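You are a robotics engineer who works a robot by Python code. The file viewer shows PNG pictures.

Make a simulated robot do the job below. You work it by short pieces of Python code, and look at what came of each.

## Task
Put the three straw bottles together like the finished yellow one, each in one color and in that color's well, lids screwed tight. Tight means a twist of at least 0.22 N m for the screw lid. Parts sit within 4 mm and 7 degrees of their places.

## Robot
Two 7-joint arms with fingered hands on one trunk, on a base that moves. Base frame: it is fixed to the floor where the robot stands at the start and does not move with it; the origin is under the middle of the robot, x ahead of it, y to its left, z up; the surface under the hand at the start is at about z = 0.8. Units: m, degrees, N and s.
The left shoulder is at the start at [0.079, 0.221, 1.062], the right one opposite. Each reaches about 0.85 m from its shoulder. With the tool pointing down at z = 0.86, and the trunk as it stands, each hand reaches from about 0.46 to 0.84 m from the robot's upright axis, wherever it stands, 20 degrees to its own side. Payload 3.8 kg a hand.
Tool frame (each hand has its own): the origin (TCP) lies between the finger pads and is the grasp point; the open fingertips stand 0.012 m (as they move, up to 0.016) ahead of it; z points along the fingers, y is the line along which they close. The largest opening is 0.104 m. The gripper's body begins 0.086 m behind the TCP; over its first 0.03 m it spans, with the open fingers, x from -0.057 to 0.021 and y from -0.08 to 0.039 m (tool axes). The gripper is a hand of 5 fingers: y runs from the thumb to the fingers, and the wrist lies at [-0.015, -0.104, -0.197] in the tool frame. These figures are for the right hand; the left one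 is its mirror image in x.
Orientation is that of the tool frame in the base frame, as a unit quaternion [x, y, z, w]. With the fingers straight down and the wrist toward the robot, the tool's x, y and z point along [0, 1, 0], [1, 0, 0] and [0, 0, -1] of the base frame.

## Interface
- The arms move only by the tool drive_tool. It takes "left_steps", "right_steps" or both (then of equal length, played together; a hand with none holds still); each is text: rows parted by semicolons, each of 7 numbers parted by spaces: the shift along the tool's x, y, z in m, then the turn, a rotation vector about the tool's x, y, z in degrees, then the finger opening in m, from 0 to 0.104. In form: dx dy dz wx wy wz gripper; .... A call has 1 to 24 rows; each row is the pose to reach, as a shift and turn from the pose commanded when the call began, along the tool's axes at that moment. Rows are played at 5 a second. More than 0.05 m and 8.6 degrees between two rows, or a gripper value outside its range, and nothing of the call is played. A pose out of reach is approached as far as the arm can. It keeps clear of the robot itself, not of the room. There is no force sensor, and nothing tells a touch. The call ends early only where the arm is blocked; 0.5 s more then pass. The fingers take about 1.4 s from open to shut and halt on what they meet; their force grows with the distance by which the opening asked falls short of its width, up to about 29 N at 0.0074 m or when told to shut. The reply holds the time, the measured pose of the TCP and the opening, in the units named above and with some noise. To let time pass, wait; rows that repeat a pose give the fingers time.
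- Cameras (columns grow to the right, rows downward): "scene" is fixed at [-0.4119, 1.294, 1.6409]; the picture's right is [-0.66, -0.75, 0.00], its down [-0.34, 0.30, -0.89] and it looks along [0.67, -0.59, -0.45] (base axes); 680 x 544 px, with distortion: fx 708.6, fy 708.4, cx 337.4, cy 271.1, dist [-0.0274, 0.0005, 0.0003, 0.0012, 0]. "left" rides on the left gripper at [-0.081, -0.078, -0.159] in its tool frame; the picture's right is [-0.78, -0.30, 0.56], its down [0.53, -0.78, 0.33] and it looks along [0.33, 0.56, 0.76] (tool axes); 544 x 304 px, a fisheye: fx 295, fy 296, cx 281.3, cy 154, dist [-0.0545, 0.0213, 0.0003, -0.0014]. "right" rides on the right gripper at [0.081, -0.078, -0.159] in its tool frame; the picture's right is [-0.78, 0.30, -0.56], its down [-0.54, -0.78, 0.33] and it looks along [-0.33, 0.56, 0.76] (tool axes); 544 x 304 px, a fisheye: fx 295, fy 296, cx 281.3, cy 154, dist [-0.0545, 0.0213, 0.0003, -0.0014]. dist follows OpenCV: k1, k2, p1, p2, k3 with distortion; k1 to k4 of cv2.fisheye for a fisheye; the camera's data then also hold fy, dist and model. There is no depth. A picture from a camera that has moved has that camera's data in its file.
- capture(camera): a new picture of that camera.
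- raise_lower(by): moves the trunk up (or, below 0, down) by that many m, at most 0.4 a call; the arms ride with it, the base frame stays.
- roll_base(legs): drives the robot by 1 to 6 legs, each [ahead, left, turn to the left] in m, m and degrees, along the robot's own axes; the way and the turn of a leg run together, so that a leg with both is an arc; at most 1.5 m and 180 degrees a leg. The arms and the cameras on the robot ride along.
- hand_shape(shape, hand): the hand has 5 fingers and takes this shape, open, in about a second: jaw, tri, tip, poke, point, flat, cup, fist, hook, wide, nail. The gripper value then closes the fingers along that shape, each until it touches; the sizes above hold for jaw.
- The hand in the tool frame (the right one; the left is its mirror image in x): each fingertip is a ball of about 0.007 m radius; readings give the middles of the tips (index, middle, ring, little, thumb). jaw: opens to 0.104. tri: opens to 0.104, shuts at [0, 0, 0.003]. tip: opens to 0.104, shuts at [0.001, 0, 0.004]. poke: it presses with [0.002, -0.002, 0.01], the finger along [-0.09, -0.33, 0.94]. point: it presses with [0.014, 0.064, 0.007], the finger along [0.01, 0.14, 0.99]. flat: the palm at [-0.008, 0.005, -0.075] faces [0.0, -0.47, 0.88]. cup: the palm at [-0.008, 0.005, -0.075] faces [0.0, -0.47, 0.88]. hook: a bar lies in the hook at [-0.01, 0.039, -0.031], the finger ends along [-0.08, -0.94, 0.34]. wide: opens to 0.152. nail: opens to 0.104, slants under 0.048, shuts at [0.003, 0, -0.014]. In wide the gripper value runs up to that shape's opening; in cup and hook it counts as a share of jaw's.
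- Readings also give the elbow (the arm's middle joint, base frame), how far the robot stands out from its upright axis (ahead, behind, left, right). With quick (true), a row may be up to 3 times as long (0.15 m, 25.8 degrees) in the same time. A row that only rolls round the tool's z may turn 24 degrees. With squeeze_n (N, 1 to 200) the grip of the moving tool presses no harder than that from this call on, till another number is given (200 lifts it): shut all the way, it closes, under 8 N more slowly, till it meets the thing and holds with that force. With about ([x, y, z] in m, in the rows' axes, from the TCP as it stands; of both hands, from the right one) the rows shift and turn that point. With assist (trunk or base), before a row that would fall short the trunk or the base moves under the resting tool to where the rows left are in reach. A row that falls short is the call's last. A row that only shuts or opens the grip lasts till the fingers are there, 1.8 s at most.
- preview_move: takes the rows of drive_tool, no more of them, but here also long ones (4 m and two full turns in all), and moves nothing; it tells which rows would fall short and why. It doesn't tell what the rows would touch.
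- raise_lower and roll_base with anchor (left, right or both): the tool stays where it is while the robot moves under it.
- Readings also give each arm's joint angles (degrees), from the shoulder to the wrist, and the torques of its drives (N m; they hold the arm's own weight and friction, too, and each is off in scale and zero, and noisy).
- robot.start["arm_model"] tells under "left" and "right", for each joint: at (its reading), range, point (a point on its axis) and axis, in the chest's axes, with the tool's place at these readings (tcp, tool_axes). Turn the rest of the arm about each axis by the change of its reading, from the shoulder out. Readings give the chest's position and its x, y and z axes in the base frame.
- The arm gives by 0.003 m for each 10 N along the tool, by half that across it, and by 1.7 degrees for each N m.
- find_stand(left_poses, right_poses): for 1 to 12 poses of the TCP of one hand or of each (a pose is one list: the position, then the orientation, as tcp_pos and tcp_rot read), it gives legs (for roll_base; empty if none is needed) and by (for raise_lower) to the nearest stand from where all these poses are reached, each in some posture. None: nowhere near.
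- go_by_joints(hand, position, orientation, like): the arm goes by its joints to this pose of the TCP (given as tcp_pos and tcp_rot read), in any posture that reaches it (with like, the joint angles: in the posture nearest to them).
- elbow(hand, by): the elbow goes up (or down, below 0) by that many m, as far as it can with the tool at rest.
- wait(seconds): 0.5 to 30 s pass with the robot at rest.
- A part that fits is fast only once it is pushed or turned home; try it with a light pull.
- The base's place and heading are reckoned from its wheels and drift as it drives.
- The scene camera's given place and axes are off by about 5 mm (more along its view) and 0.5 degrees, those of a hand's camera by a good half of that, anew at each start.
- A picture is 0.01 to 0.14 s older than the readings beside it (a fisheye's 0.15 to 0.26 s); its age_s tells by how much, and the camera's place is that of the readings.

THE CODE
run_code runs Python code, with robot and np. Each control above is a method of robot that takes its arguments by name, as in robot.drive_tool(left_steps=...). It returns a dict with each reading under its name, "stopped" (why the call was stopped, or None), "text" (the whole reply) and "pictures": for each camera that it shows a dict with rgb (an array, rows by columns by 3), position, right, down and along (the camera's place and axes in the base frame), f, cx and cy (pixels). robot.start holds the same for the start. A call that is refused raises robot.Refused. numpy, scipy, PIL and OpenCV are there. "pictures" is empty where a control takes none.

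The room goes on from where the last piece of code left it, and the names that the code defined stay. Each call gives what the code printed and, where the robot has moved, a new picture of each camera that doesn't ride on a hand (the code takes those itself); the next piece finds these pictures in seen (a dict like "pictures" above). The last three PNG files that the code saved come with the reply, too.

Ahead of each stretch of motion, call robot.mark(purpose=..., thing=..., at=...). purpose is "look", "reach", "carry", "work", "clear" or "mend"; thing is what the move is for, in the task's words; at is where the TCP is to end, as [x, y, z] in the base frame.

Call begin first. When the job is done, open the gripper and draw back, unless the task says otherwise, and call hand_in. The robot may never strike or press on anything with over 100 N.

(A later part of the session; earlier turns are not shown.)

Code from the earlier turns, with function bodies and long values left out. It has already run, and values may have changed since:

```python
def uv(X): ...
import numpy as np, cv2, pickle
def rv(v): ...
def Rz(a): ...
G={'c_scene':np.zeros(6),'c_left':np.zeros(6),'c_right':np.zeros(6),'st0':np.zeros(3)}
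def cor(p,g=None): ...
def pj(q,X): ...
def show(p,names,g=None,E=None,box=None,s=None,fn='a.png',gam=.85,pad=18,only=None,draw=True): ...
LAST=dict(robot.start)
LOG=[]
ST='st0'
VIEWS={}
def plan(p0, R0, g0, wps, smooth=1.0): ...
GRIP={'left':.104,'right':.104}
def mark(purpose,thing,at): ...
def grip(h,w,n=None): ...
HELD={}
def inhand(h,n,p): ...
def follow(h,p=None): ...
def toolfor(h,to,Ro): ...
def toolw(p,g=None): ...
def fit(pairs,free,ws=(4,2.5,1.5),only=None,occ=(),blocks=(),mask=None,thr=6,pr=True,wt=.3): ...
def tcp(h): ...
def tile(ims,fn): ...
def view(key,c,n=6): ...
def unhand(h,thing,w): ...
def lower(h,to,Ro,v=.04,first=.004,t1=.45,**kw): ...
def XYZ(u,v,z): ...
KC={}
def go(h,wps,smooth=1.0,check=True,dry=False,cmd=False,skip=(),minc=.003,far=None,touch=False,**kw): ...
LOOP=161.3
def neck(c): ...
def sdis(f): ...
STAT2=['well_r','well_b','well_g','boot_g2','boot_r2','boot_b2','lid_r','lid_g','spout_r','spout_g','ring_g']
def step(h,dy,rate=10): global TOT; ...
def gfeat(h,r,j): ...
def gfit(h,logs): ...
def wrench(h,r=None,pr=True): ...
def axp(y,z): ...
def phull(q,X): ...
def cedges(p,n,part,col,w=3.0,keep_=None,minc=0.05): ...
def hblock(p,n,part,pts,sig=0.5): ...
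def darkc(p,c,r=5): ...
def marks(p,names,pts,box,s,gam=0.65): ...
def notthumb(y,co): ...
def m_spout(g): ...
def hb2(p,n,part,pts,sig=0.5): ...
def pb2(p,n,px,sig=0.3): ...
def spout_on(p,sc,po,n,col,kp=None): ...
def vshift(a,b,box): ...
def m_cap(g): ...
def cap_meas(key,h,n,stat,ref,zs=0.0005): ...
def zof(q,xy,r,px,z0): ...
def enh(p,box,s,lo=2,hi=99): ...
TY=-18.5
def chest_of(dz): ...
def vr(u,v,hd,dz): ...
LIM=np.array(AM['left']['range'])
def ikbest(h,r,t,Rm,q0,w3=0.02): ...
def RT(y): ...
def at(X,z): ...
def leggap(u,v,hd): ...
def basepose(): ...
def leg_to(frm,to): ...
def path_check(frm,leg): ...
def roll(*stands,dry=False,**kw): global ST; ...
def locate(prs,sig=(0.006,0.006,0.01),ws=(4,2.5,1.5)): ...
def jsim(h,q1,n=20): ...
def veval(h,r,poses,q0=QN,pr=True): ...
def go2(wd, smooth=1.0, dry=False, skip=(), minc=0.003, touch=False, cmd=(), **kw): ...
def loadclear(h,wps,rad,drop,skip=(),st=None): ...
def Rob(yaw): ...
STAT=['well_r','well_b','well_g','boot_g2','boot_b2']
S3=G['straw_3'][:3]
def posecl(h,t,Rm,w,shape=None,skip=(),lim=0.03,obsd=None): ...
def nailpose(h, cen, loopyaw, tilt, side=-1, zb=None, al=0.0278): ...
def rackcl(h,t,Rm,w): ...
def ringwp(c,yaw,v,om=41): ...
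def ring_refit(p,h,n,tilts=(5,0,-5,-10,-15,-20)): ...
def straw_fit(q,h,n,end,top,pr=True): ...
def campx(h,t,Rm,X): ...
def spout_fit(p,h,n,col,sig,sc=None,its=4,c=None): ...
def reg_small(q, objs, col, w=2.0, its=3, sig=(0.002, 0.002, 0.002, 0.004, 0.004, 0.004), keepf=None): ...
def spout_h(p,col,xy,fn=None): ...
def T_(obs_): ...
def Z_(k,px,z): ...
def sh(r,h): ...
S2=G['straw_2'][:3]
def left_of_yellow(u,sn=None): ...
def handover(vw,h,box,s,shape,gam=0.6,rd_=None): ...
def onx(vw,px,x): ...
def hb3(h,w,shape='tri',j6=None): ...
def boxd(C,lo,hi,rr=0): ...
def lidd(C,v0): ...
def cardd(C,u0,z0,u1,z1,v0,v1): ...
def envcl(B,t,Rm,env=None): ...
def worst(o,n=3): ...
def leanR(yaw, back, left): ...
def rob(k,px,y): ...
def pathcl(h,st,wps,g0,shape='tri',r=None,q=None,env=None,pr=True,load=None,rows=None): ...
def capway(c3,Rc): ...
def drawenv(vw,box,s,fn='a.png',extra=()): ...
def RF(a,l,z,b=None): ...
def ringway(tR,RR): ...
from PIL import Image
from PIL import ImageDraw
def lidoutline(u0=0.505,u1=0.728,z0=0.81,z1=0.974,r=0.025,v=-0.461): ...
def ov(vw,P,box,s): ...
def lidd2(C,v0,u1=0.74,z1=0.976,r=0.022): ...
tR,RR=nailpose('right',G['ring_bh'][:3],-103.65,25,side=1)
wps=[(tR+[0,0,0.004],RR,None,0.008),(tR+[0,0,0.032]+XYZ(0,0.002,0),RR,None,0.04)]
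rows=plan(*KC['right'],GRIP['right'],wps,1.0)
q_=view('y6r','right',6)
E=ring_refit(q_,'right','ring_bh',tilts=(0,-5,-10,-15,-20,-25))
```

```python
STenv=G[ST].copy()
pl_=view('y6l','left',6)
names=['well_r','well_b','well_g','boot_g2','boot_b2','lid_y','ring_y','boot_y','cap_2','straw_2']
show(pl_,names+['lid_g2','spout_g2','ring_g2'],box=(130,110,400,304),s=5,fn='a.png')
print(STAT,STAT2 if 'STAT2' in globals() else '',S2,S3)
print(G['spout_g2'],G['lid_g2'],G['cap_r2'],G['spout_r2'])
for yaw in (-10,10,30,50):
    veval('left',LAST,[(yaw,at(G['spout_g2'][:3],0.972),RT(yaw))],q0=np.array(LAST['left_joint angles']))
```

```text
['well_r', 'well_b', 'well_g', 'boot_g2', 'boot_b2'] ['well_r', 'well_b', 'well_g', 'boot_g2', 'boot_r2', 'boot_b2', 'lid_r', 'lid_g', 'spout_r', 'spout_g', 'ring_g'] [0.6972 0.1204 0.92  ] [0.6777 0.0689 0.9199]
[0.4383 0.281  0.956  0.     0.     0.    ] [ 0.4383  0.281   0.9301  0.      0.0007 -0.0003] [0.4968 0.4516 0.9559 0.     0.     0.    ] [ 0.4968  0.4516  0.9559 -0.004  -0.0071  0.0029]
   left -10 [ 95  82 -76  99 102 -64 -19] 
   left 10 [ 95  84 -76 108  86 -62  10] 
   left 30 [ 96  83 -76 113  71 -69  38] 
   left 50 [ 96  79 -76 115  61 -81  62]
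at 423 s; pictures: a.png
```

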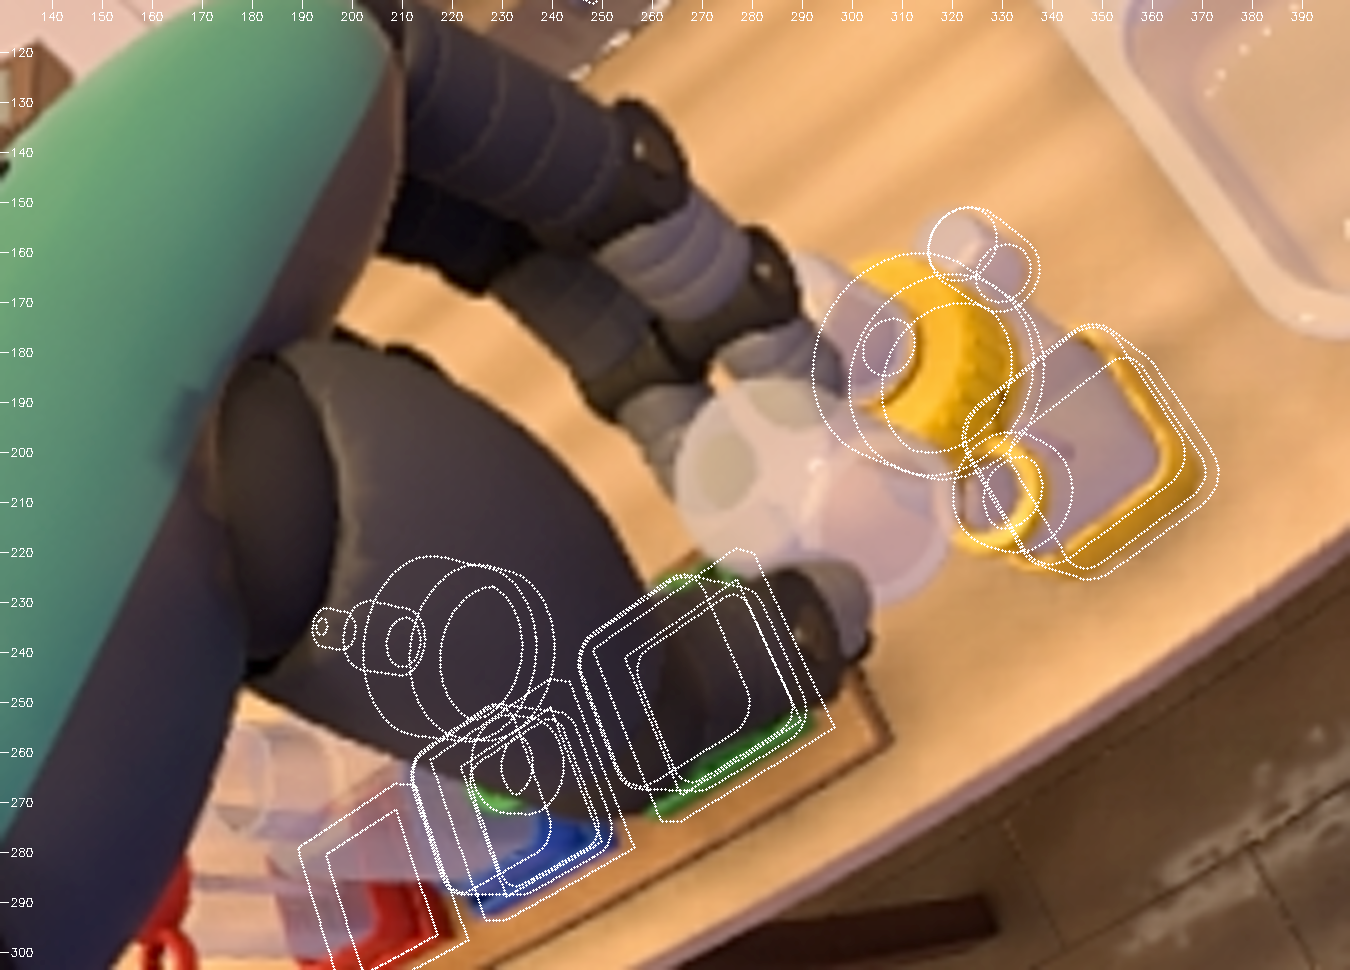

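```python
print(sdis(toolfor)); print(sdis(leanR)); print(sdis(lower)); print(sdis(unhand))
hd=basepose()[2]
Rlev=toolfor('right',[0,0,1],Rz(TY+hd-35-90))[1]
print(uv(Rlev[:,1]),uv(Rlev[:,2]))
wr=[(tR+XYZ(-0.005,0.008,0.09),RR,None,0.09),(tR+XYZ(-0.04,0.03,0.2),RR,None,0.14),(tR+XYZ(-0.12,0.07,0.265),RR,None,0.16),(RF(0.47,-0.24,1.07),Rlev,None,0.16,25)]
t0,R0=tcp('right')
pathcl('right',(t0,R0),wr,0.0,'nail',load=0.016)
def cappose(h,xy,z,yaw):
    n,a,B=HELD[h]; R0_=RT(yaw); ax=R0_@B[:,2]
    Q=rv(np.cross(ax,[0,0,1.])); Rm=Q@R0_
    return np.r_[xy[:2],z]-Rm@a,Rm
tl,Rl=cappose('left',G['spout_g2'],0.997,10)
wl=[(tl+XYZ(-0.02,-0.04,0.025),Rl,None,0.12,25),(tl,Rl,None,0.08)]
print(go2({'left':wl,'right':wr},dry=True,skip=('wall',)))
```

```text
HELD h [] UNPACK_SEQUENCE:3 STORE_FAST_STORE_FAST:n, a STORE_FAST_LOAD_FAST:B, Ro B .T op@ ->Rm np .array|self to call1 LOAD_FAST_LOAD_FAST:Rm, a op@ op- Rm BUILD_TUPLE:2 RETURN_VALUE:
rv XYZ np .radians|self left call1 UNARY_NEGATIVE: np .radians|self back call1 UNARY_NEGATIVE: #0 call3 call1 RT yaw call1 op@ RETURN_VALUE:
toolfor LOAD_FAST_LOAD_FAST:h, to Ro call3 UNPACK_SEQUENCE:2 STORE_FAST_STORE_FAST:t, Rm tcp h call1 UNPACK_SEQUENCE:2 STORE_FAST_STORE_FAST:p0, R0 t .copy|self call0 ->mid max p0 #2 [] first op- t #2 [] call2 mid #2 STORE_SUBSCR: go LOAD_FAST_LOAD_FAST:h, mid Rm #None max np .linalg .norm|self LOAD_FAST_LOAD_FAST:mid, p0 op- call1 t1 op/ #0.001 call2 BUILD_TUPLE:4 LOAD_FAST_LOAD_FAST:t, Rm #None v BUILD_TUPLE:4 BUILD_LIST:2 BUILD_TUPLE:2 BUILD_MAP:0 kw DICT_MERGE:1 CALL_FUNCTION_EX:1 RETURN_VALUE:
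tcp h call1 UNPACK_SEQUENCE:2 STORE_FAST_STORE_FAST:p0, R0 mark #'clear' LOAD_FAST_LOAD_FAST:thing, p0 call3 POP_TOP: play h np .array|self #0 #0 #0 #0 #0 #0 w BUILD_LIST:7 BUILD_LIST:1 call1 BUILD_MAP:1 call1 POP_TOP: RETURN_CONST:None
[ 0.9747 -0.1906 -0.1164] [-0.1431 -0.1324 -0.9808]
   22 rows [(11, 'purple', 'neck', 0), (24, 'card3', 'cam', 0), (36, 'wall', 'curl', 0), (59, 'teal', 'neck', 0)] q [ 137.   54. -104.  113.   85. -105.   83.] elbow [ 0.384 -0.455  1.225] ikerr 0.0003
   clear: {} elbow end [0.02  0.371 1.125] q [105.  85. -78. 108.  87. -66.  10.] ikerr 0.0002
left 12 rows: every row is in reach
   clear: {} elbow end [ 0.216 -0.564  1.225] q [ 137.   54. -104.  113.   85. -105.   83.] ikerr 0.0003
right 22 rows: every row is in reach
tcp-tcp distance [0.94 0.94 0.95 0.95 0.95 0.95 0.95 0.95 0.94 0.92 0.91 0.89 0.86 0.83 0.79 0.76 0.73 0.7  0.67 0.64 0.62 0.62]
True
at 423 s; pictures: scene
```

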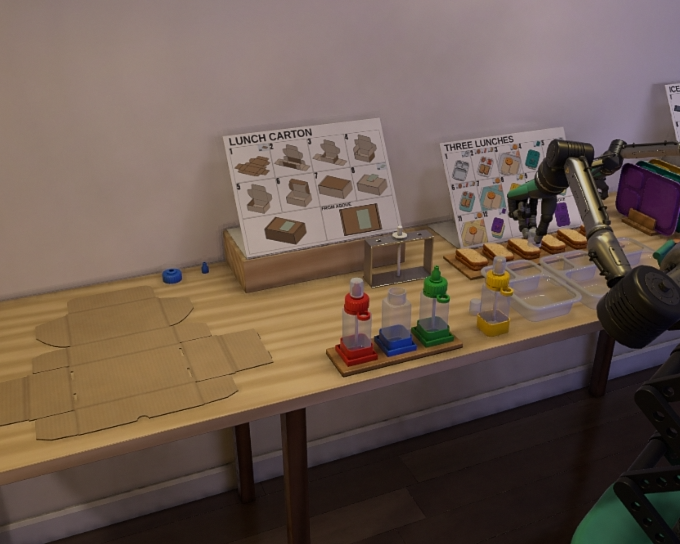

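```python
print(LIM.T)
nb=neck('b'); print(nb,uv(nb))
tP,RP_=toolfor('right',at(nb,0.9535),Rz(LOOP+7)); tP2,_=toolfor('right',at(nb,0.9235),Rz(LOOP+7)); tP0,_=toolfor('right',at(nb,1.03),Rz(LOOP+7))
print(uv(tP),np.degrees(np.arctan2(RP_[1,1],RP_[0,1]))-TY,uv(RP_[:,2]))
dz0=0.044
for st in [(-0.04,0.75,-15),(-0.04,0.85,-25),(-0.03,0.9,-35),(-0.03,0.95,-45),(-0.03,1.0,-55),(-0.04,0.6,-15),(-0.04,0.8,-35)]:
    r_=vr(*st,dz0)
    print(st,'leggap',np.round(leggap(*st),3))
    for j3 in (-60,-100):
        q0=np.array([130,55,j3,110,85,-100,80.])
        veval('right',r_,[('hi',tP0,RP_),('low',tP2,RP_),('straw',XYZ(0.622,0.337,0.935),RT(-20)),('straw-40',XYZ(0.622,0.337,0.935),RT(-40))],q0=q0)
```

```text
[[ -66.  -23. -147.    2. -164. -115. -172.]
 [ 170.  147.  147.  144.  164.  115.  172.]]
[0.4676 0.3657 0.9443] [0.3274 0.4952 0.9443]
[0.2976 0.4912 0.9504] -83.70766906389362 [-0.1691  0.097  -0.9808]
(-0.04, 0.75, -15) leggap 0.094
   right hi [ 143   39 -111  119  107 -110  135] 
   right low [ 120   42 -106  124   90 -110  144] 
   right straw [ 89  27 -61  55  50 -70  29] 
   right straw-40 [ 91  23 -64  52  41 -77  51] 
   right hi [ 146   38 -114  119  109 -108  135] 
   right low [ 123   41 -109  124   92 -107  144] 
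   right straw [ 108   30 -100   55   78  -57   36] 
   right straw-40 [ 108   25 -100   52   68  -66   59] 
(-0.04, 0.85, -25) leggap 0.115
   right hi [ 135   41 -107  110   94 -110  117] 
   right low [ 113   44 -100  115   78 -110  123] 
   right straw [100   4 -68  11  67 -51   2] ERR 19
   right straw-40 [100   1 -73  11  56 -55  29] ERR 19
   right hi [ 138   40 -111  110   96 -108  116] 
   right low [ 116   43 -104  115   80 -107  123] 
   right straw [101   5 -79  11  77 -51   2] ERR 19
   right straw-40 [101   2 -82  11  64 -54  30] ERR 19
(-0.03, 0.9, -35) leggap 0.122
   right hi [ 126   34 -100  101   86 -110  105] 
   right low [ 106   36  -93  105   70 -109  110] 
   right straw [ 99  -2 -78  11  76 -41   0] ERR 54
   right straw-40 [ 99  -5 -80  11  62 -44  28] ERR 53
   right hi [ 129   34 -103  101   88 -107  106] 
   right low [ 112   36 -100  105   74 -105  111] 
   right straw [ 97  -3 -60  11  60 -42  -1] ERR 54
   right straw-40 [ 97  -5 -59  11  41 -46  27] ERR 53
(-0.03, 0.95, -45) leggap 0.141
   right hi [ 117   23  -91   86   75 -109   92] 
   right low [  98   24  -84   90   59 -109   95] 
   right straw [ 98  -9 -84  11  81 -30  -1] ERR 102
   right straw-40 [ 98 -11 -87  11  66 -33  29] ERR 99
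   right hi [ 124   22 -100   86   82 -103   93] 
   right low [ 111   24 -100   90   72  -99   99] 
   right straw [ 94 -11 -46  11  45 -33  -4] ERR 102
   right straw-40 [ 95 -12 -56  11  36 -35  26] ERR 99
(-0.03, 1.0, -55) leggap 0.163
   right hi [ 108    7  -78   65   59 -108   75] 
   right low [  89    7  -70   71   40 -108   75] 
   right straw [  98  -17 -101   11   95  -20   -1] ERR 154
   right straw-40 [ 96 -18 -86  11  60 -25  31] ERR 151
   right hi [ 122    7 -100   65   81  -97   79] 
   right low [ 110    9 -100   71   71  -92   86] 
   right straw [ 96 -17 -80  11  74 -22  -1] ERR 154
   right straw-40 [ 96 -18 -85  11  59 -25  31] ERR 151
(-0.04, 0.6, -15) leggap 0.082
   right hi [ 139   13 -102  107  119 -109  151] 
   right low [ 119   13 -101  112  103 -109  161] 
   right straw [ 90  18 -68  65  46 -77  48] 
   right straw-40 [ 92  12 -70  59  39 -86  66] 
   right hi [ 141   13 -104  107  121 -107  150] 
   right low [ 120   13 -103  112  104 -107  160] 
   right straw [107  20 -97  65  67 -65  56] 
   right straw-40 [108  14 -98  59  64 -76  75] 
(-0.04, 0.8, -35) leggap 0.082
   right hi [ 131   21 -101  102   96 -109  119] 
   right low [ 112   23  -98  106   81 -109  125] 
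   right straw [101 -10 -85  11  79 -46   9] ERR 33
   right straw-40 [101 -13 -86  11  64 -51  36] ERR 35
   right hi [ 133   21 -103  102   98 -107  119] 
   right low [ 114   22 -101  106   82 -107  126] 
   right straw [100 -10 -81  11  75 -47   9] ERR 33
   right straw-40 [ 97 -14 -49  11  28 -53  33] ERR 35
at 423 s; pictures: none, as the robot has not moved
```

```python
mark('carry','cap for the green bottle',tl)
r=go2({'left':wl,'right':wr},skip=('wall',))
q_=view('y7r','right',6); q_.pop('hm',None)
follow('right',q_)
E=fit([(q_,['ring_bh'])],{'ring_bh':(None,[0.003,0.003,0.003,0.1,0.1,0.1])},ws=(4,2.5,1.5),wt=0.1)
inhand('right','ring_bh',q_)
show(q_,['ring_bh'],E=E,fn='b.png',pad=30)
pl_=view('y7l','left',6)
follow('left',pl_)
show(pl_,['well_r','well_b','well_g','boot_g2','boot_b2','lid_g2','spout_g2','ring_g2','cap_gh','cap_2','straw_2'],box=(130,60,460,304),s=4,fn='a.png')
```

```text
clear: {} elbow end [0.02  0.371 1.125] q [105.  85. -78. 108.  87. -66.  10.] ikerr 0.0002
   clear: {} elbow end [ 0.216 -0.564  1.225] q [ 137.   54. -104.  113.   85. -105.   83.] ikerr 0.0003
tcp-tcp distance [0.94 0.94 0.95 0.95 0.95 0.95 0.95 0.95 0.94 0.92 0.91 0.89 0.86 0.83 0.79 0.76 0.73 0.7  0.67 0.64 0.62 0.62]
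left t=428.1 tcp [0.4385 0.2833 1.0187] yaw -8.67 tilt [3.29 1.35] grip 0.0125 q [105.3, 84.6, -79.4, 108.2, 86.9, -65.5, 10.0] tq [9.44, -0.73, 7.75, -0.46, -0.12, 0.84, 0.0]
   actual-aim uvz mm [-0.6 -0.5 -1.7] elbow [0.02, 0.3712, 1.1261]
right t=428.1 tcp [ 0.4512 -0.3286  1.0689] yaw -29.60 tilt [-10.14  -4.83] grip 0.0153 q [128.5, 54.6, -94.5, 112.5, 80.8, -109.1, 83.0] tq [12.29, -2.51, 7.44, -2.72, -0.58, -0.03, -0.02]
   actual-aim uvz mm [ 0.4  1.5 -1.1] elbow [0.2295, -0.5639, 1.2067]
med res 0.198 n 307
ring_bh [ 0.4655 -0.3025  1.0706] [-118.94   -3.11   -0.34] moved [ 0.2 -0.4 -1.3] sd [0.1  0.34 0.51] [0.39 0.5  0.51]
in hand ring_bh [ 0.0291 -0.0006 -0.0064] yaw -89.68 axis [-6.6  -8.33]
at 428 s; pictures: scene, b.png, a.png
```

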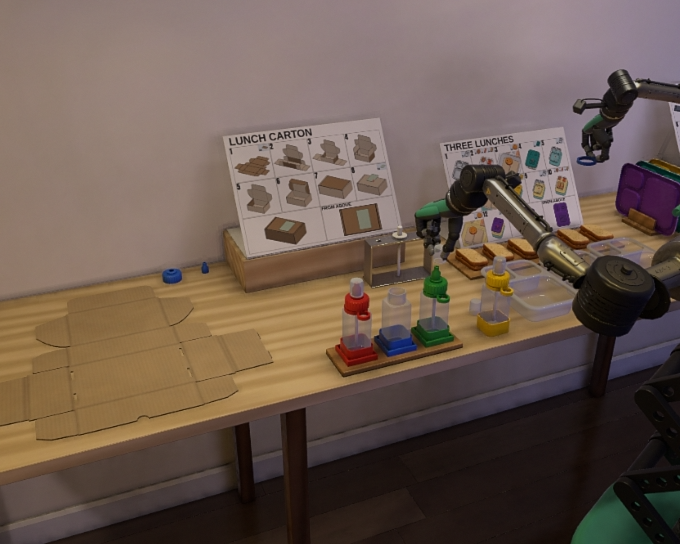

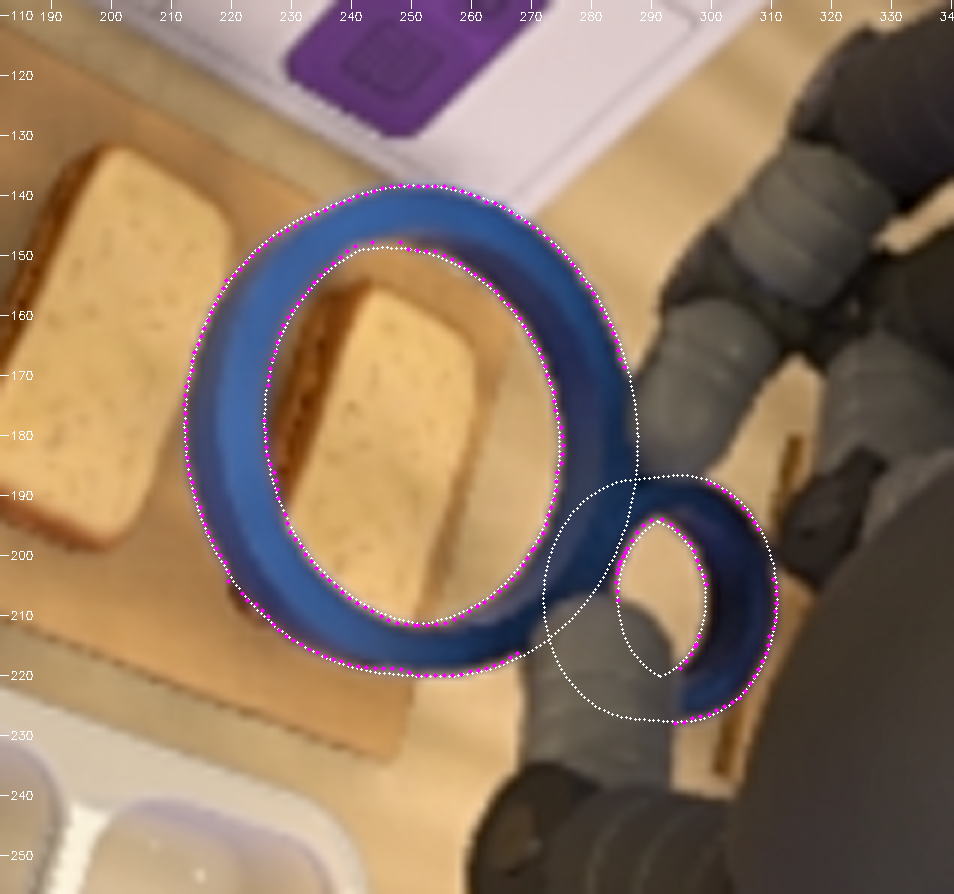

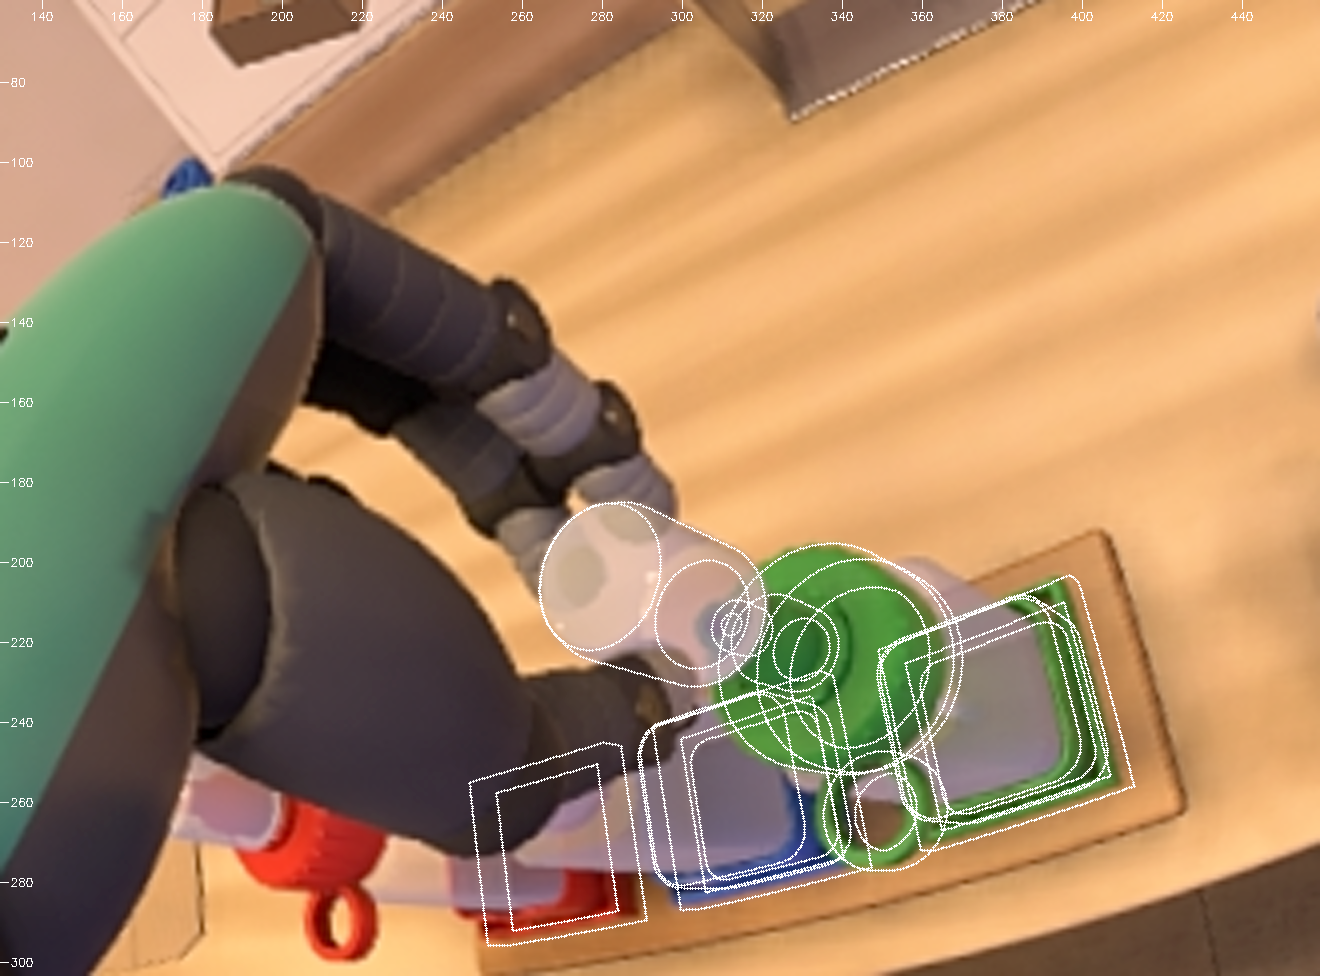

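```python
E=locate([(pl_,['well_r','well_b','well_g','lid_g2','ring_g2']),(VIEWS['y6l'],['lid_y','boot_y','ring_y','cap_2'])])
KC.pop('left',None);KC.pop('right',None)
show(pl_,['well_r','well_b','well_g','lid_g2','ring_g2'],E=E,box=(230,170,440,304),s=6,fn='b.png')
p=cap_meas('cg1','left','cap_gh',['lid_g2','ring_g2','well_g','well_b'],'spout_g2')
```

```text
med res 0.410 n 570
st4 [-0.0049  0.0099 -0.0016] [0.0006 0.0008 0.0016]
med res 0.280 n 256
v_cg1 [0.3 0.2 0.1] [ 0.01  0.   -0.  ] sd [0.4 0.3 0.5] [0.05 0.05 0.06]
med res 0.181 n 145
cap_gh [0.435  0.2776 0.9956] [34.59 -0.31  0.69] moved [-0.3 -0.3  0.1] sd [0.29 0.22 0.44] [0.   0.66 0.73]
in hand cap_gh [-0.0038 -0.002   0.0231] yaw 43.68 axis [2.25 3.68]
off [-3.3 -3.4 39.6]
at 428 s; pictures: b.png, a.png
```

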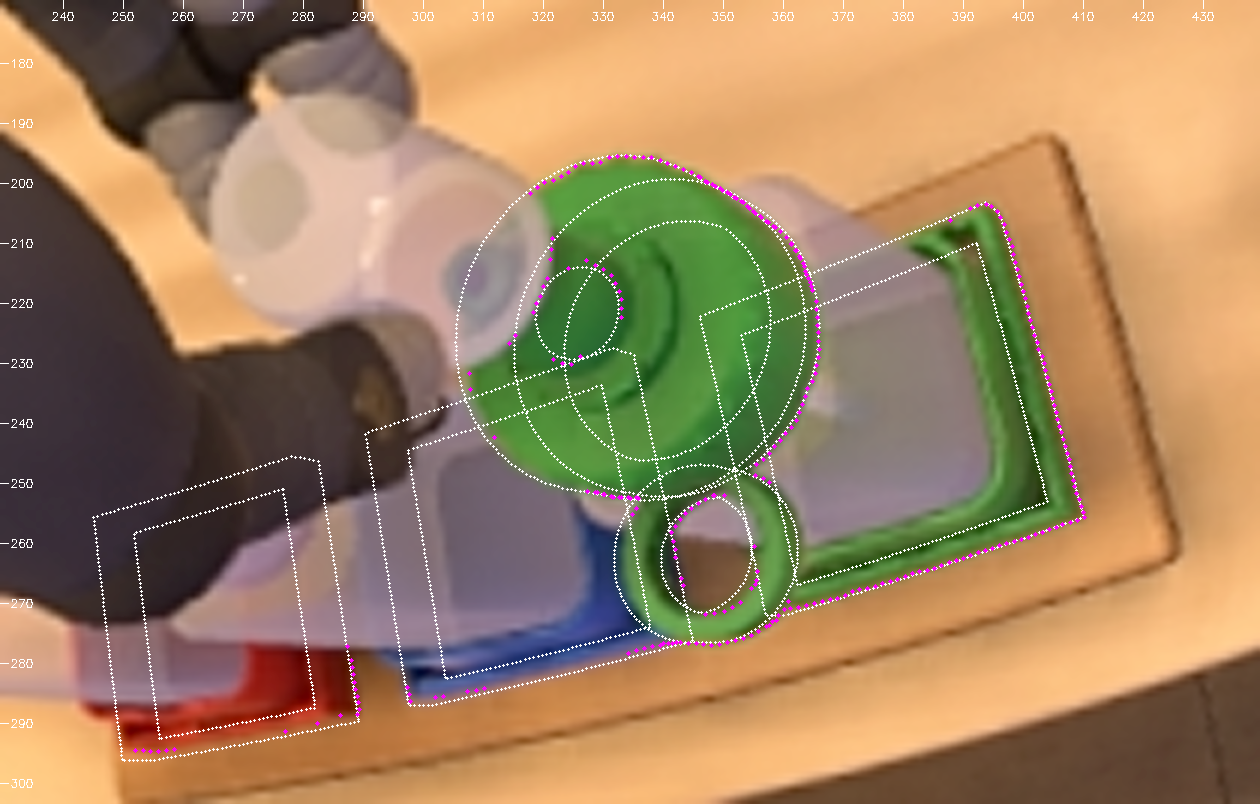

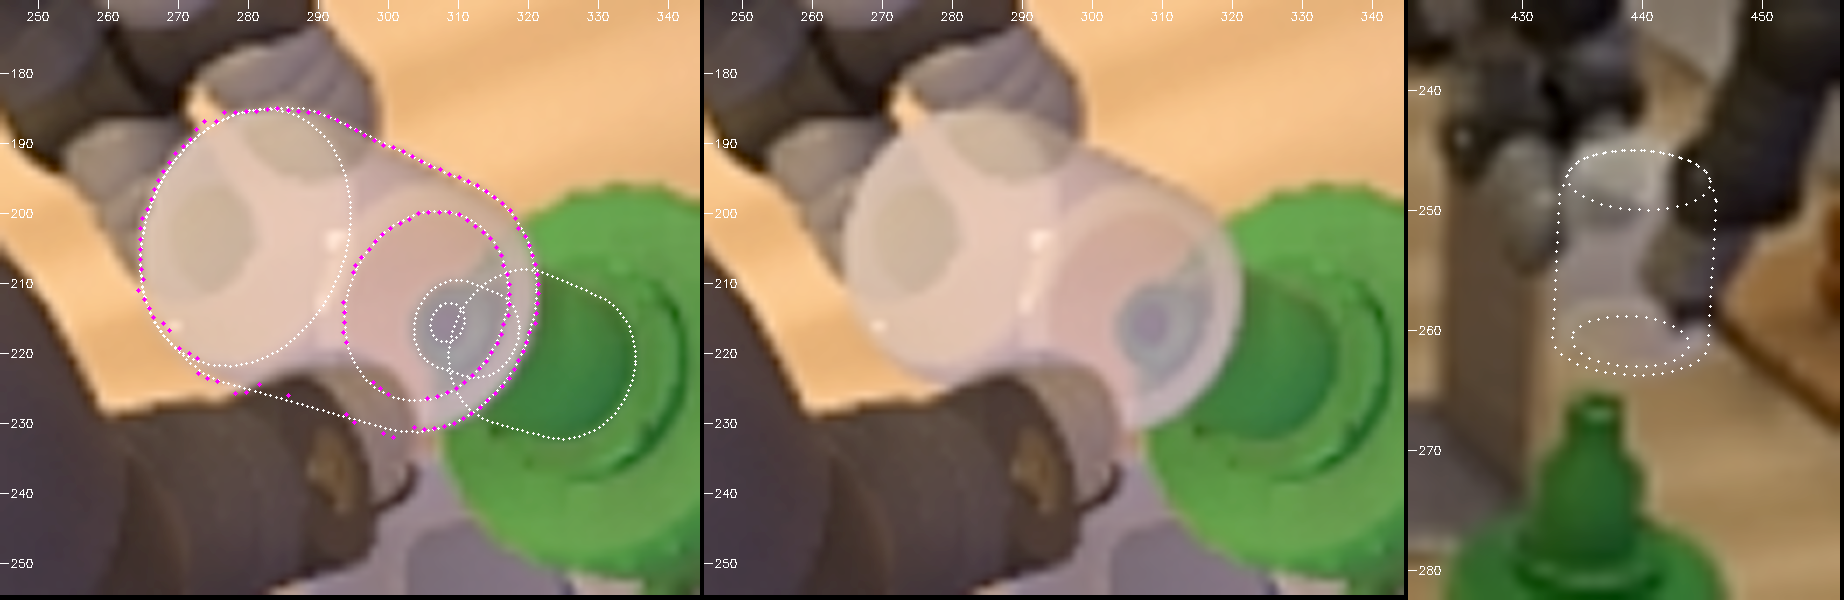

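```python
Rc=Rz(np.degrees(G['cap_gh'][3]))
to=at(G['spout_g2'][:3],0.979)
mark('carry','cap for the green bottle',toolfor('left',at(to,0.956),Rc)[0])
r=lower('left',to,Rc,v=0.035,first=0.005,skip=('green','blue','red'))
p=cap_meas('cg2','left','cap_gh',['lid_g2','ring_g2','well_g','well_b'],'spout_g2')
```

```text
clear: {'spout_gg': (18, 'thumb', 7)} elbow end [0.015 0.372 1.123] q [103.  85. -80. 109.  86. -62.  10.] ikerr 0.0000
left t=430.0 tcp [0.4392 0.283  1.0039] yaw -9.06 tilt [3.95 1.38] grip 0.0125 q [103.5, 85.4, -80.3, 108.5, 85.9, -62.3, 9.7] tq [8.92, -1.25, 7.74, -0.6, -0.19, 0.9, 0.01]
   actual-aim uvz mm [ 0.2 -0.7  1.6] deg [-0.27 -0.05  0.05] | actual-cmd [ 0.2 -0.7  1.6] [-0.27 -0.05  0.05] elbow [0.0166, 0.3721, 1.1235]
med res 0.284 n 266
v_cg2 [-0.2  0.4  0.1] [ 0.02 -0.   -0.  ] sd [0.3 0.3 0.5] [0.05 0.05 0.06]
med res 0.169 n 146
cap_gh [0.438  0.2805 0.9808] [34.65 -0.39  0.18] moved [-0.1 -0.   0.1] sd [0.29 0.22 0.44] [0.   0.66 0.73]
in hand cap_gh [-0.0039 -0.002   0.0229] yaw 43.68 axis [2.4  3.79]
off [-0.3 -0.5 24.8]
at 430 s; pictures: scene, a.png
```

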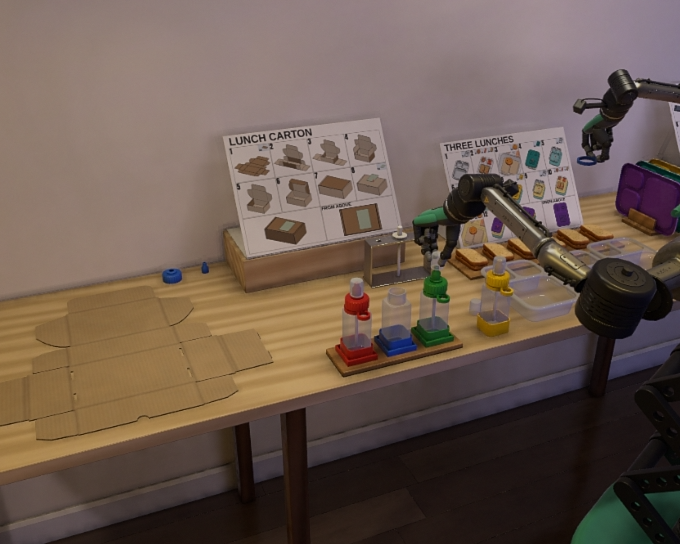

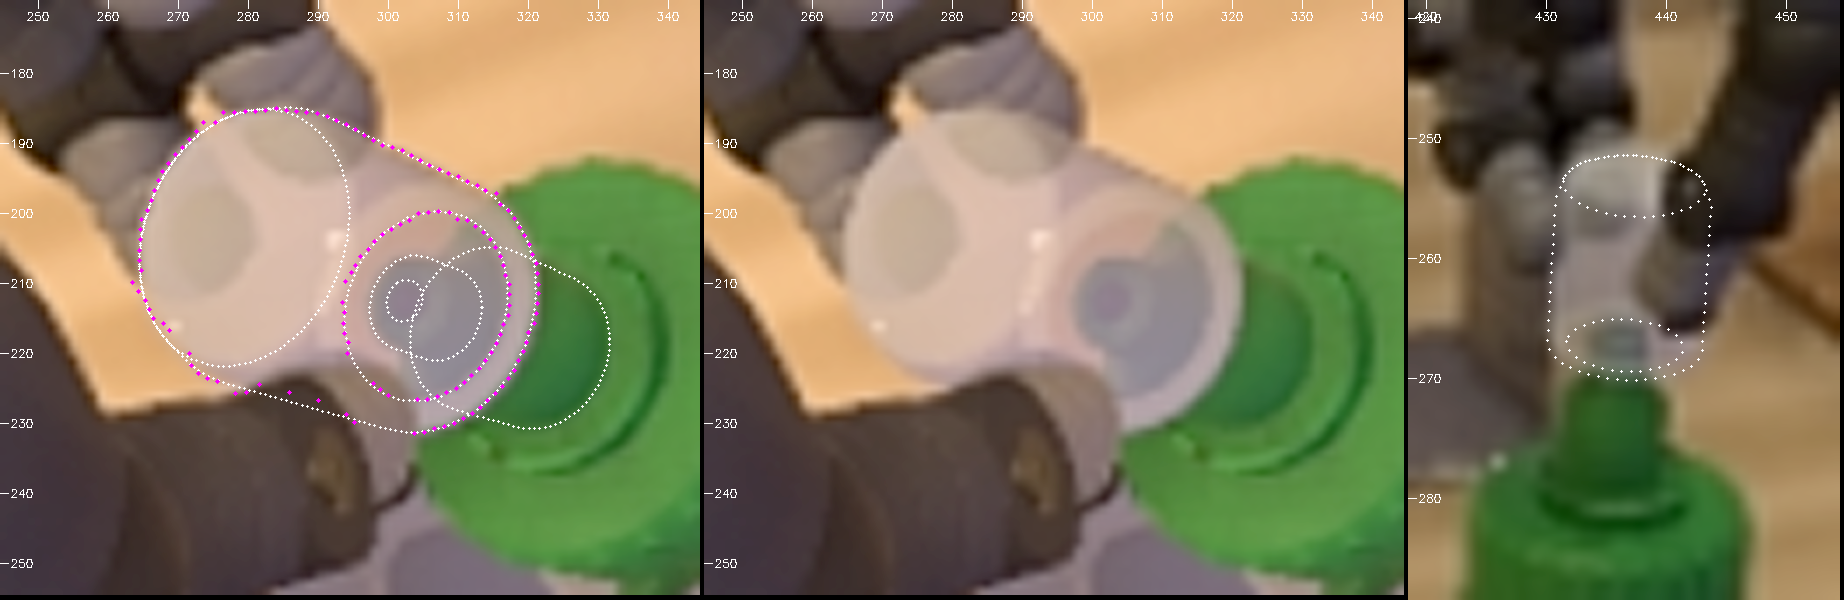

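```python
Rc=Rz(np.degrees(G['cap_gh'][3]))
to=np.r_[0.4383+0.0001,0.281-0.0004,0.948]
mark('work','cap for the green bottle',toolfor('left',at(to,0.956),Rc)[0])
w0=wrench('left')
r=lower('left',to,Rc,v=0.025,first=0.003,skip=('green','blue','red','spout_gg'),touch=True,squeeze_n=20,check=False)
print(w0,wrench('left'))
p=cap_meas('cg3','left','cap_gh',['lid_g2','ring_g2','well_g','well_b'],'spout_g2',zs=0.003)
```

```text
F [-1.2 -0.3  0.5] M [ 0.06 -0.09  0.02] sdMz 0.09 d [-0.49 -0.22 -0.15 -0.27 -0.03  0.05  0.02]
left t=432.5 tcp [0.4405 0.2847 0.9765] yaw -9.03 tilt [4.73 2.15] grip 0.013 q [100.2, 86.5, -81.7, 110.0, 83.0, -57.5, 10.6] tq [2.69, -0.81, 2.5, -0.14, 0.01, -0.53, -0.07]
   actual-aim uvz mm [0.7 1.6 5.4] deg [ 0.54 -0.47  0.08] | actual-cmd [0.5 1.4 6.4] [ 0.36 -0.49  0.12] elbow [0.0097, 0.3726, 1.1209]
F [-0.9  0.1 12.2] M [ 0.02 -0.11 -0.02] sdMz 0.09 d [-6.58 -0.36 -5.48  0.08  0.19 -1.38 -0.06]
[-1.1501 -0.2905  0.5354  0.0647 -0.0872  0.0224] [-0.9037  0.1097 12.2295  0.0189 -0.1122 -0.0197]
med res 0.292 n 264
v_cg3 [-0.5 -0.4  0. ] [ 0.02 -0.02  0.  ] sd [0.3 0.3 0.4] [0.05 0.05 0.06]
med res 0.179 n 126
cap_gh [0.4391 0.2815 0.9559] [34.73  0.02 -0.52] moved [-0.2 -0.1  2.5] sd [0.55 0.38 0.98] [0.   0.81 1.15]
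in hand cap_gh [-0.0039 -0.002   0.0203] yaw 43.68 axis [2.74 3.8 ]
off [ 0.8  0.5 -0.1]
at 433 s; pictures: scene, a.png
```

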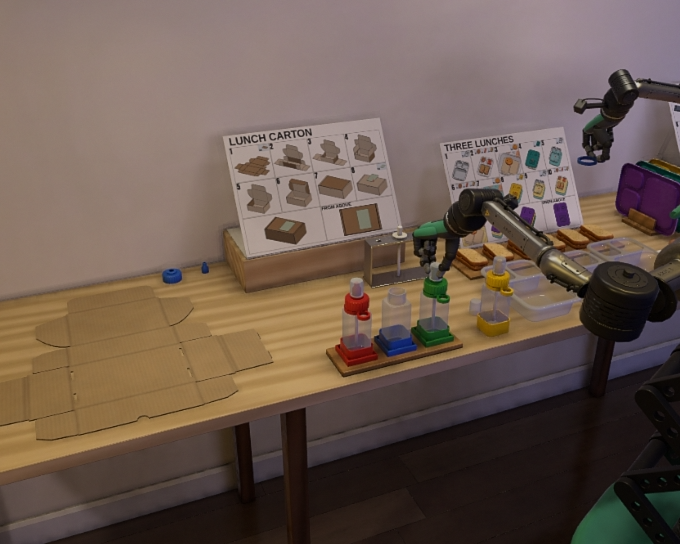

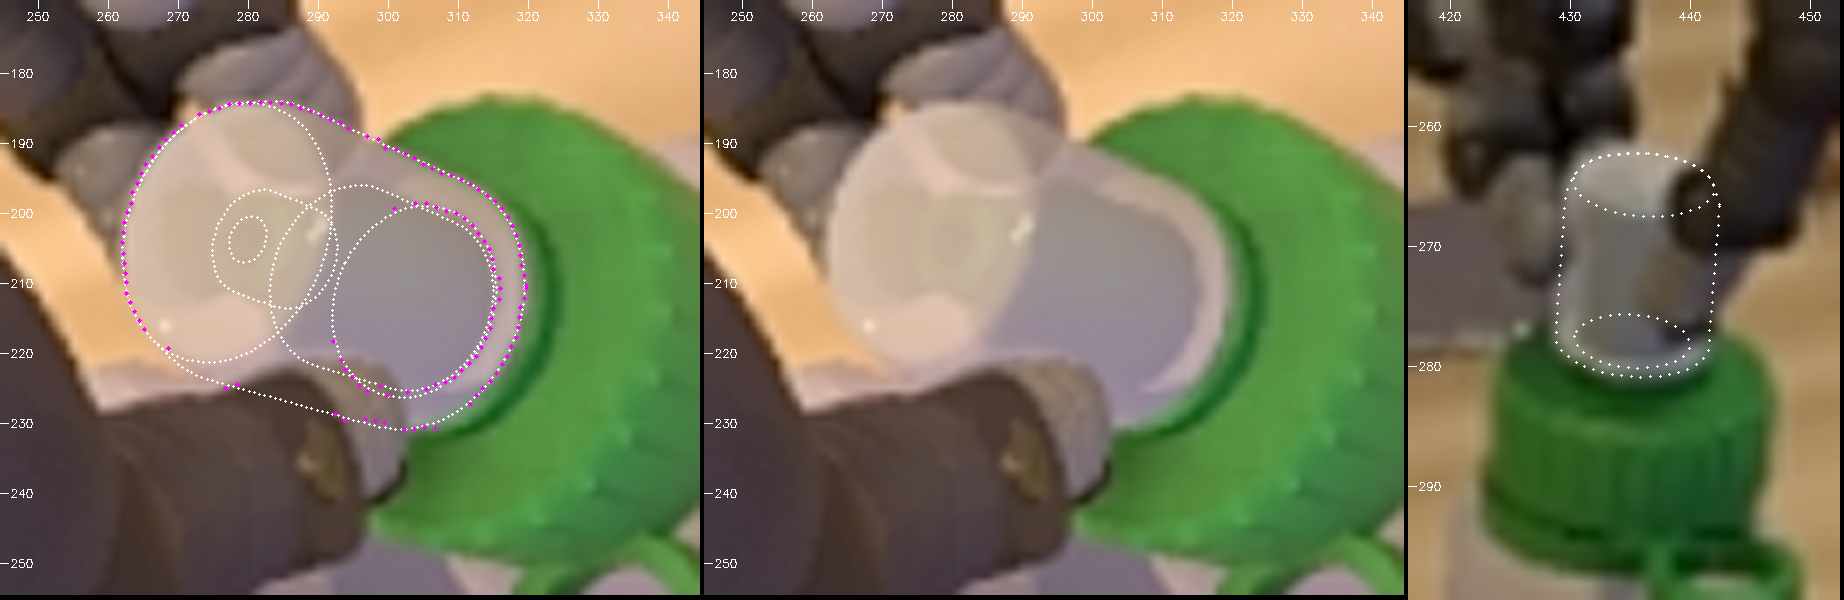

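```python
def cap_h(p,lid,n='cap_t',z0=0.957,pr=True):
    G[n]=np.r_[G[lid][:2],z0,0,0,0]
    E=fit([(p,[n])],{n:(None,[0.00005,0.00005,0.004,0,0.02,0.02])},ws=(3,2,1.2),wt=0.1,thr=3,only={'cap':['out','bore']},pr=pr)
    return G[n][2],E
cap_h(p,'lid_g2')
for k in ('j5','j6','j7'):
    v_=VIEWS[k]; v_.pop('hm',None); print(k,toolw(v_)[0].round(4))
    cap_h(v_,'lid_r2')
sc=view('scg3','scene',10)
G['cap_g2']=np.r_[G['lid_g2'][:2],0.956,0,0,0]
ims=[]
for n in ('cap_r2','cap_g2','cap_y'):
    cs=pj(cor(sc),G[n][None,:3])[0].round().astype(int)
    ims.append(show(sc,[n,{'cap_r2':'lid_r2','cap_g2':'lid_g2','cap_y':'lid_y'}[n]],box=(cs[0]-18,cs[1]-26,cs[0]+18,cs[1]+22),s=16,fn='a.png'))
tile(ims,'a.png')
print(G['cap_r2'],G['cap_y'])
```

```text
med res 0.201 n 125
cap_t [0.4383 0.281  0.957 ] [ 0.   -0.18 -0.5 ] moved [-0.  0.  0.] sd [0.05 0.05 0.3 ] [0.   0.63 0.8 ]
j5 [0.4968 0.4535 0.9734]
med res 0.396 n 106
cap_t [0.4966 0.4515 0.9561] [0.   1.97 0.81] moved [ 0.  -0.  -0.9] sd [0.05 0.05 0.31] [0.   0.42 0.88]
j6 [0.496  0.4527 0.9777]
med res 0.611 n 93
cap_t [0.4966 0.4515 0.958 ] [0.   3.22 0.81] moved [ 0. -0.  1.] sd [0.05 0.05 0.41] [0.   0.55 1.02]
j7 [0.4973 0.4531 0.9747]
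med res 0.342 n 102
cap_t [0.4966 0.4515 0.9582] [0.   2.75 0.99] moved [ 0.  -0.   1.2] sd [0.05 0.05 0.35] [0.   0.42 0.95]
[0.4968 0.4516 0.9559 0.     0.     0.    ] [0.3823 0.1413 0.9454 0.     0.     0.    ]
at 433 s; pictures: a.png
```

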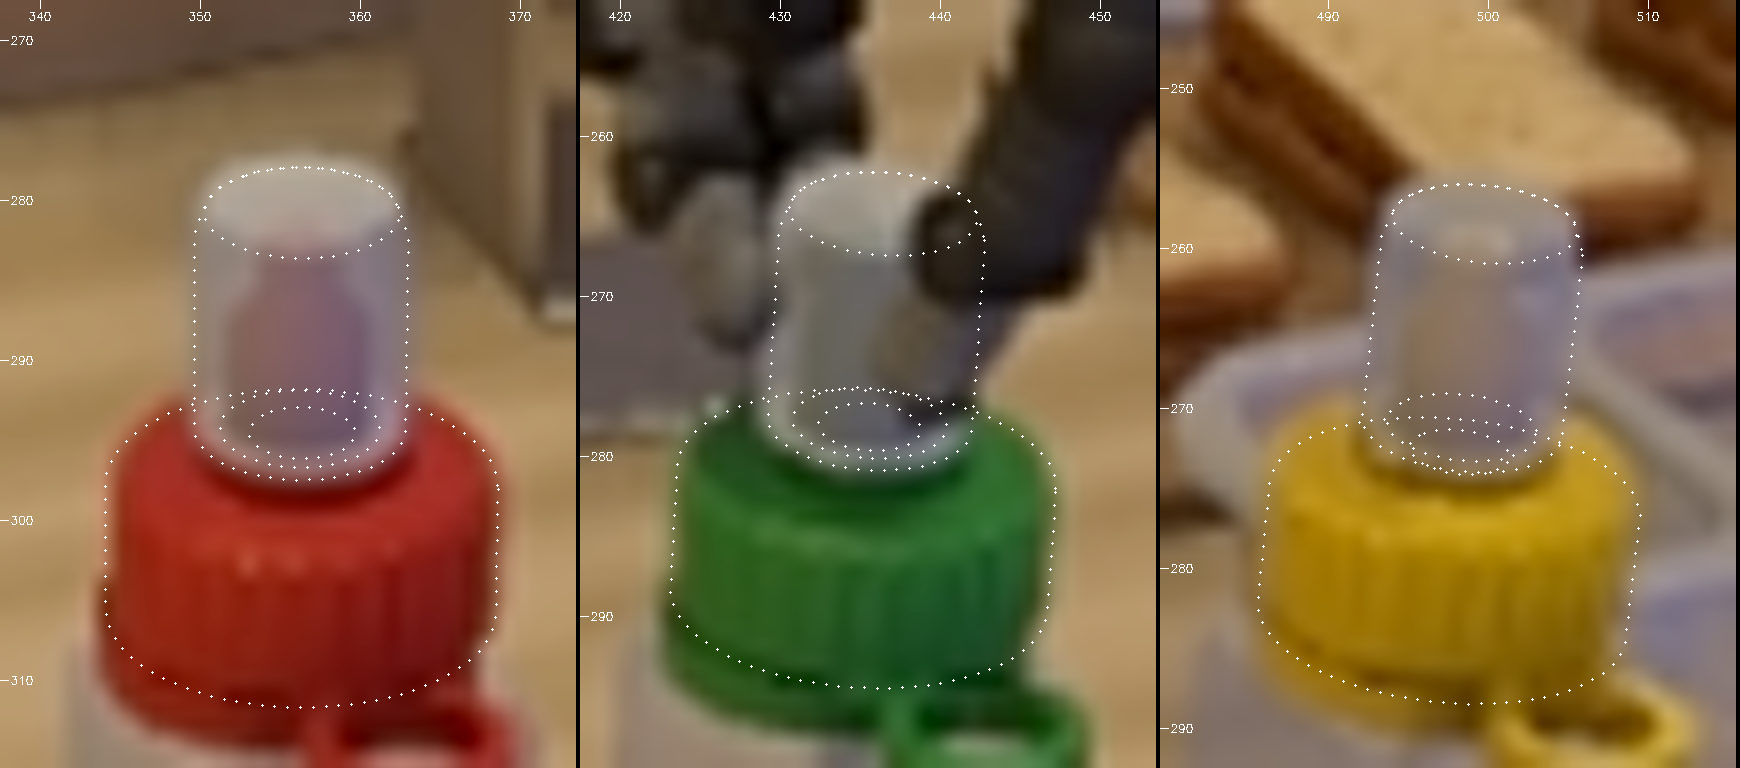

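```python
print(G['lid_y'],G['lid_r2'],G['lid_g2'],G['d_cap'],G['d_lid'])
sc=view('scg4','scene',24)
def warp(sc,c,z0,z1,half=0.035,res=0.0001):
    # vertical plane through the bottle's axis, facing the camera
    cam=cor(sc); pos=np.array(sc['position']); d=c[:2]-pos[:2]; d/=np.linalg.norm(d); s=np.array([d[1],-d[0],0])
    xs=np.arange(-half,half,res); zs=np.arange(z1,z0,-res)
    P=np.array([c[0],c[1],0])[None,None]+xs[None,:,None]*s[None,None]+zs[:,None,None]*np.array([0,0,1.])
    px=pj(cam,P.reshape(-1,3)).reshape(len(zs),len(xs),2).astype('float32')
    return cv2.remap(sc['rgb'].astype('float32'),px[...,0],px[...,1],cv2.INTER_CUBIC).clip(0,255).astype('uint8')
import cv2
ims=[]
for c,dz in ((G['lid_r2'],0),(G['lid_g2'],0),(G['lid_y'],G['cap_y'][2]-0.956)):
    im=Image.fromarray(warp(sc,c,0.905+dz,1.005+dz,0.03)); dr=ImageDraw.Draw(im)
    for k in range(0,100,5): dr.line([(0,k*10),(25,k*10)],fill=(255,255,255)); dr.text((28,k*10),'%d'%(1005-k),fill=(255,255,255))
    ims.append(im)
big=Image.new('RGB',(1800,1000))
for i,im in enumerate(ims): big.paste(im,(600*i,0))
big.save('a.png')
for c in (G['lid_r2'],G['lid_g2'],G['lid_y']):
    d=c[:3]-np.array(sc['position']); print(np.degrees(np.arctan2(-d[2]-0.03,np.hypot(*d[:2]))))
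```

```text
[0.3823 0.1412 0.9163 0.     0.     0.    ] [ 0.4966  0.4515  0.93    0.     -0.0001 -0.0006] [ 0.4383  0.281   0.9301  0.      0.0007 -0.0003] [0.0132 0.0305 0.012  0.0034 0.01  ] [0.0246 0.018  0.011  0.0253 0.0066]
28.790610916089882
27.238176098076238
26.38863815502804
at 433 s; pictures: a.png
```

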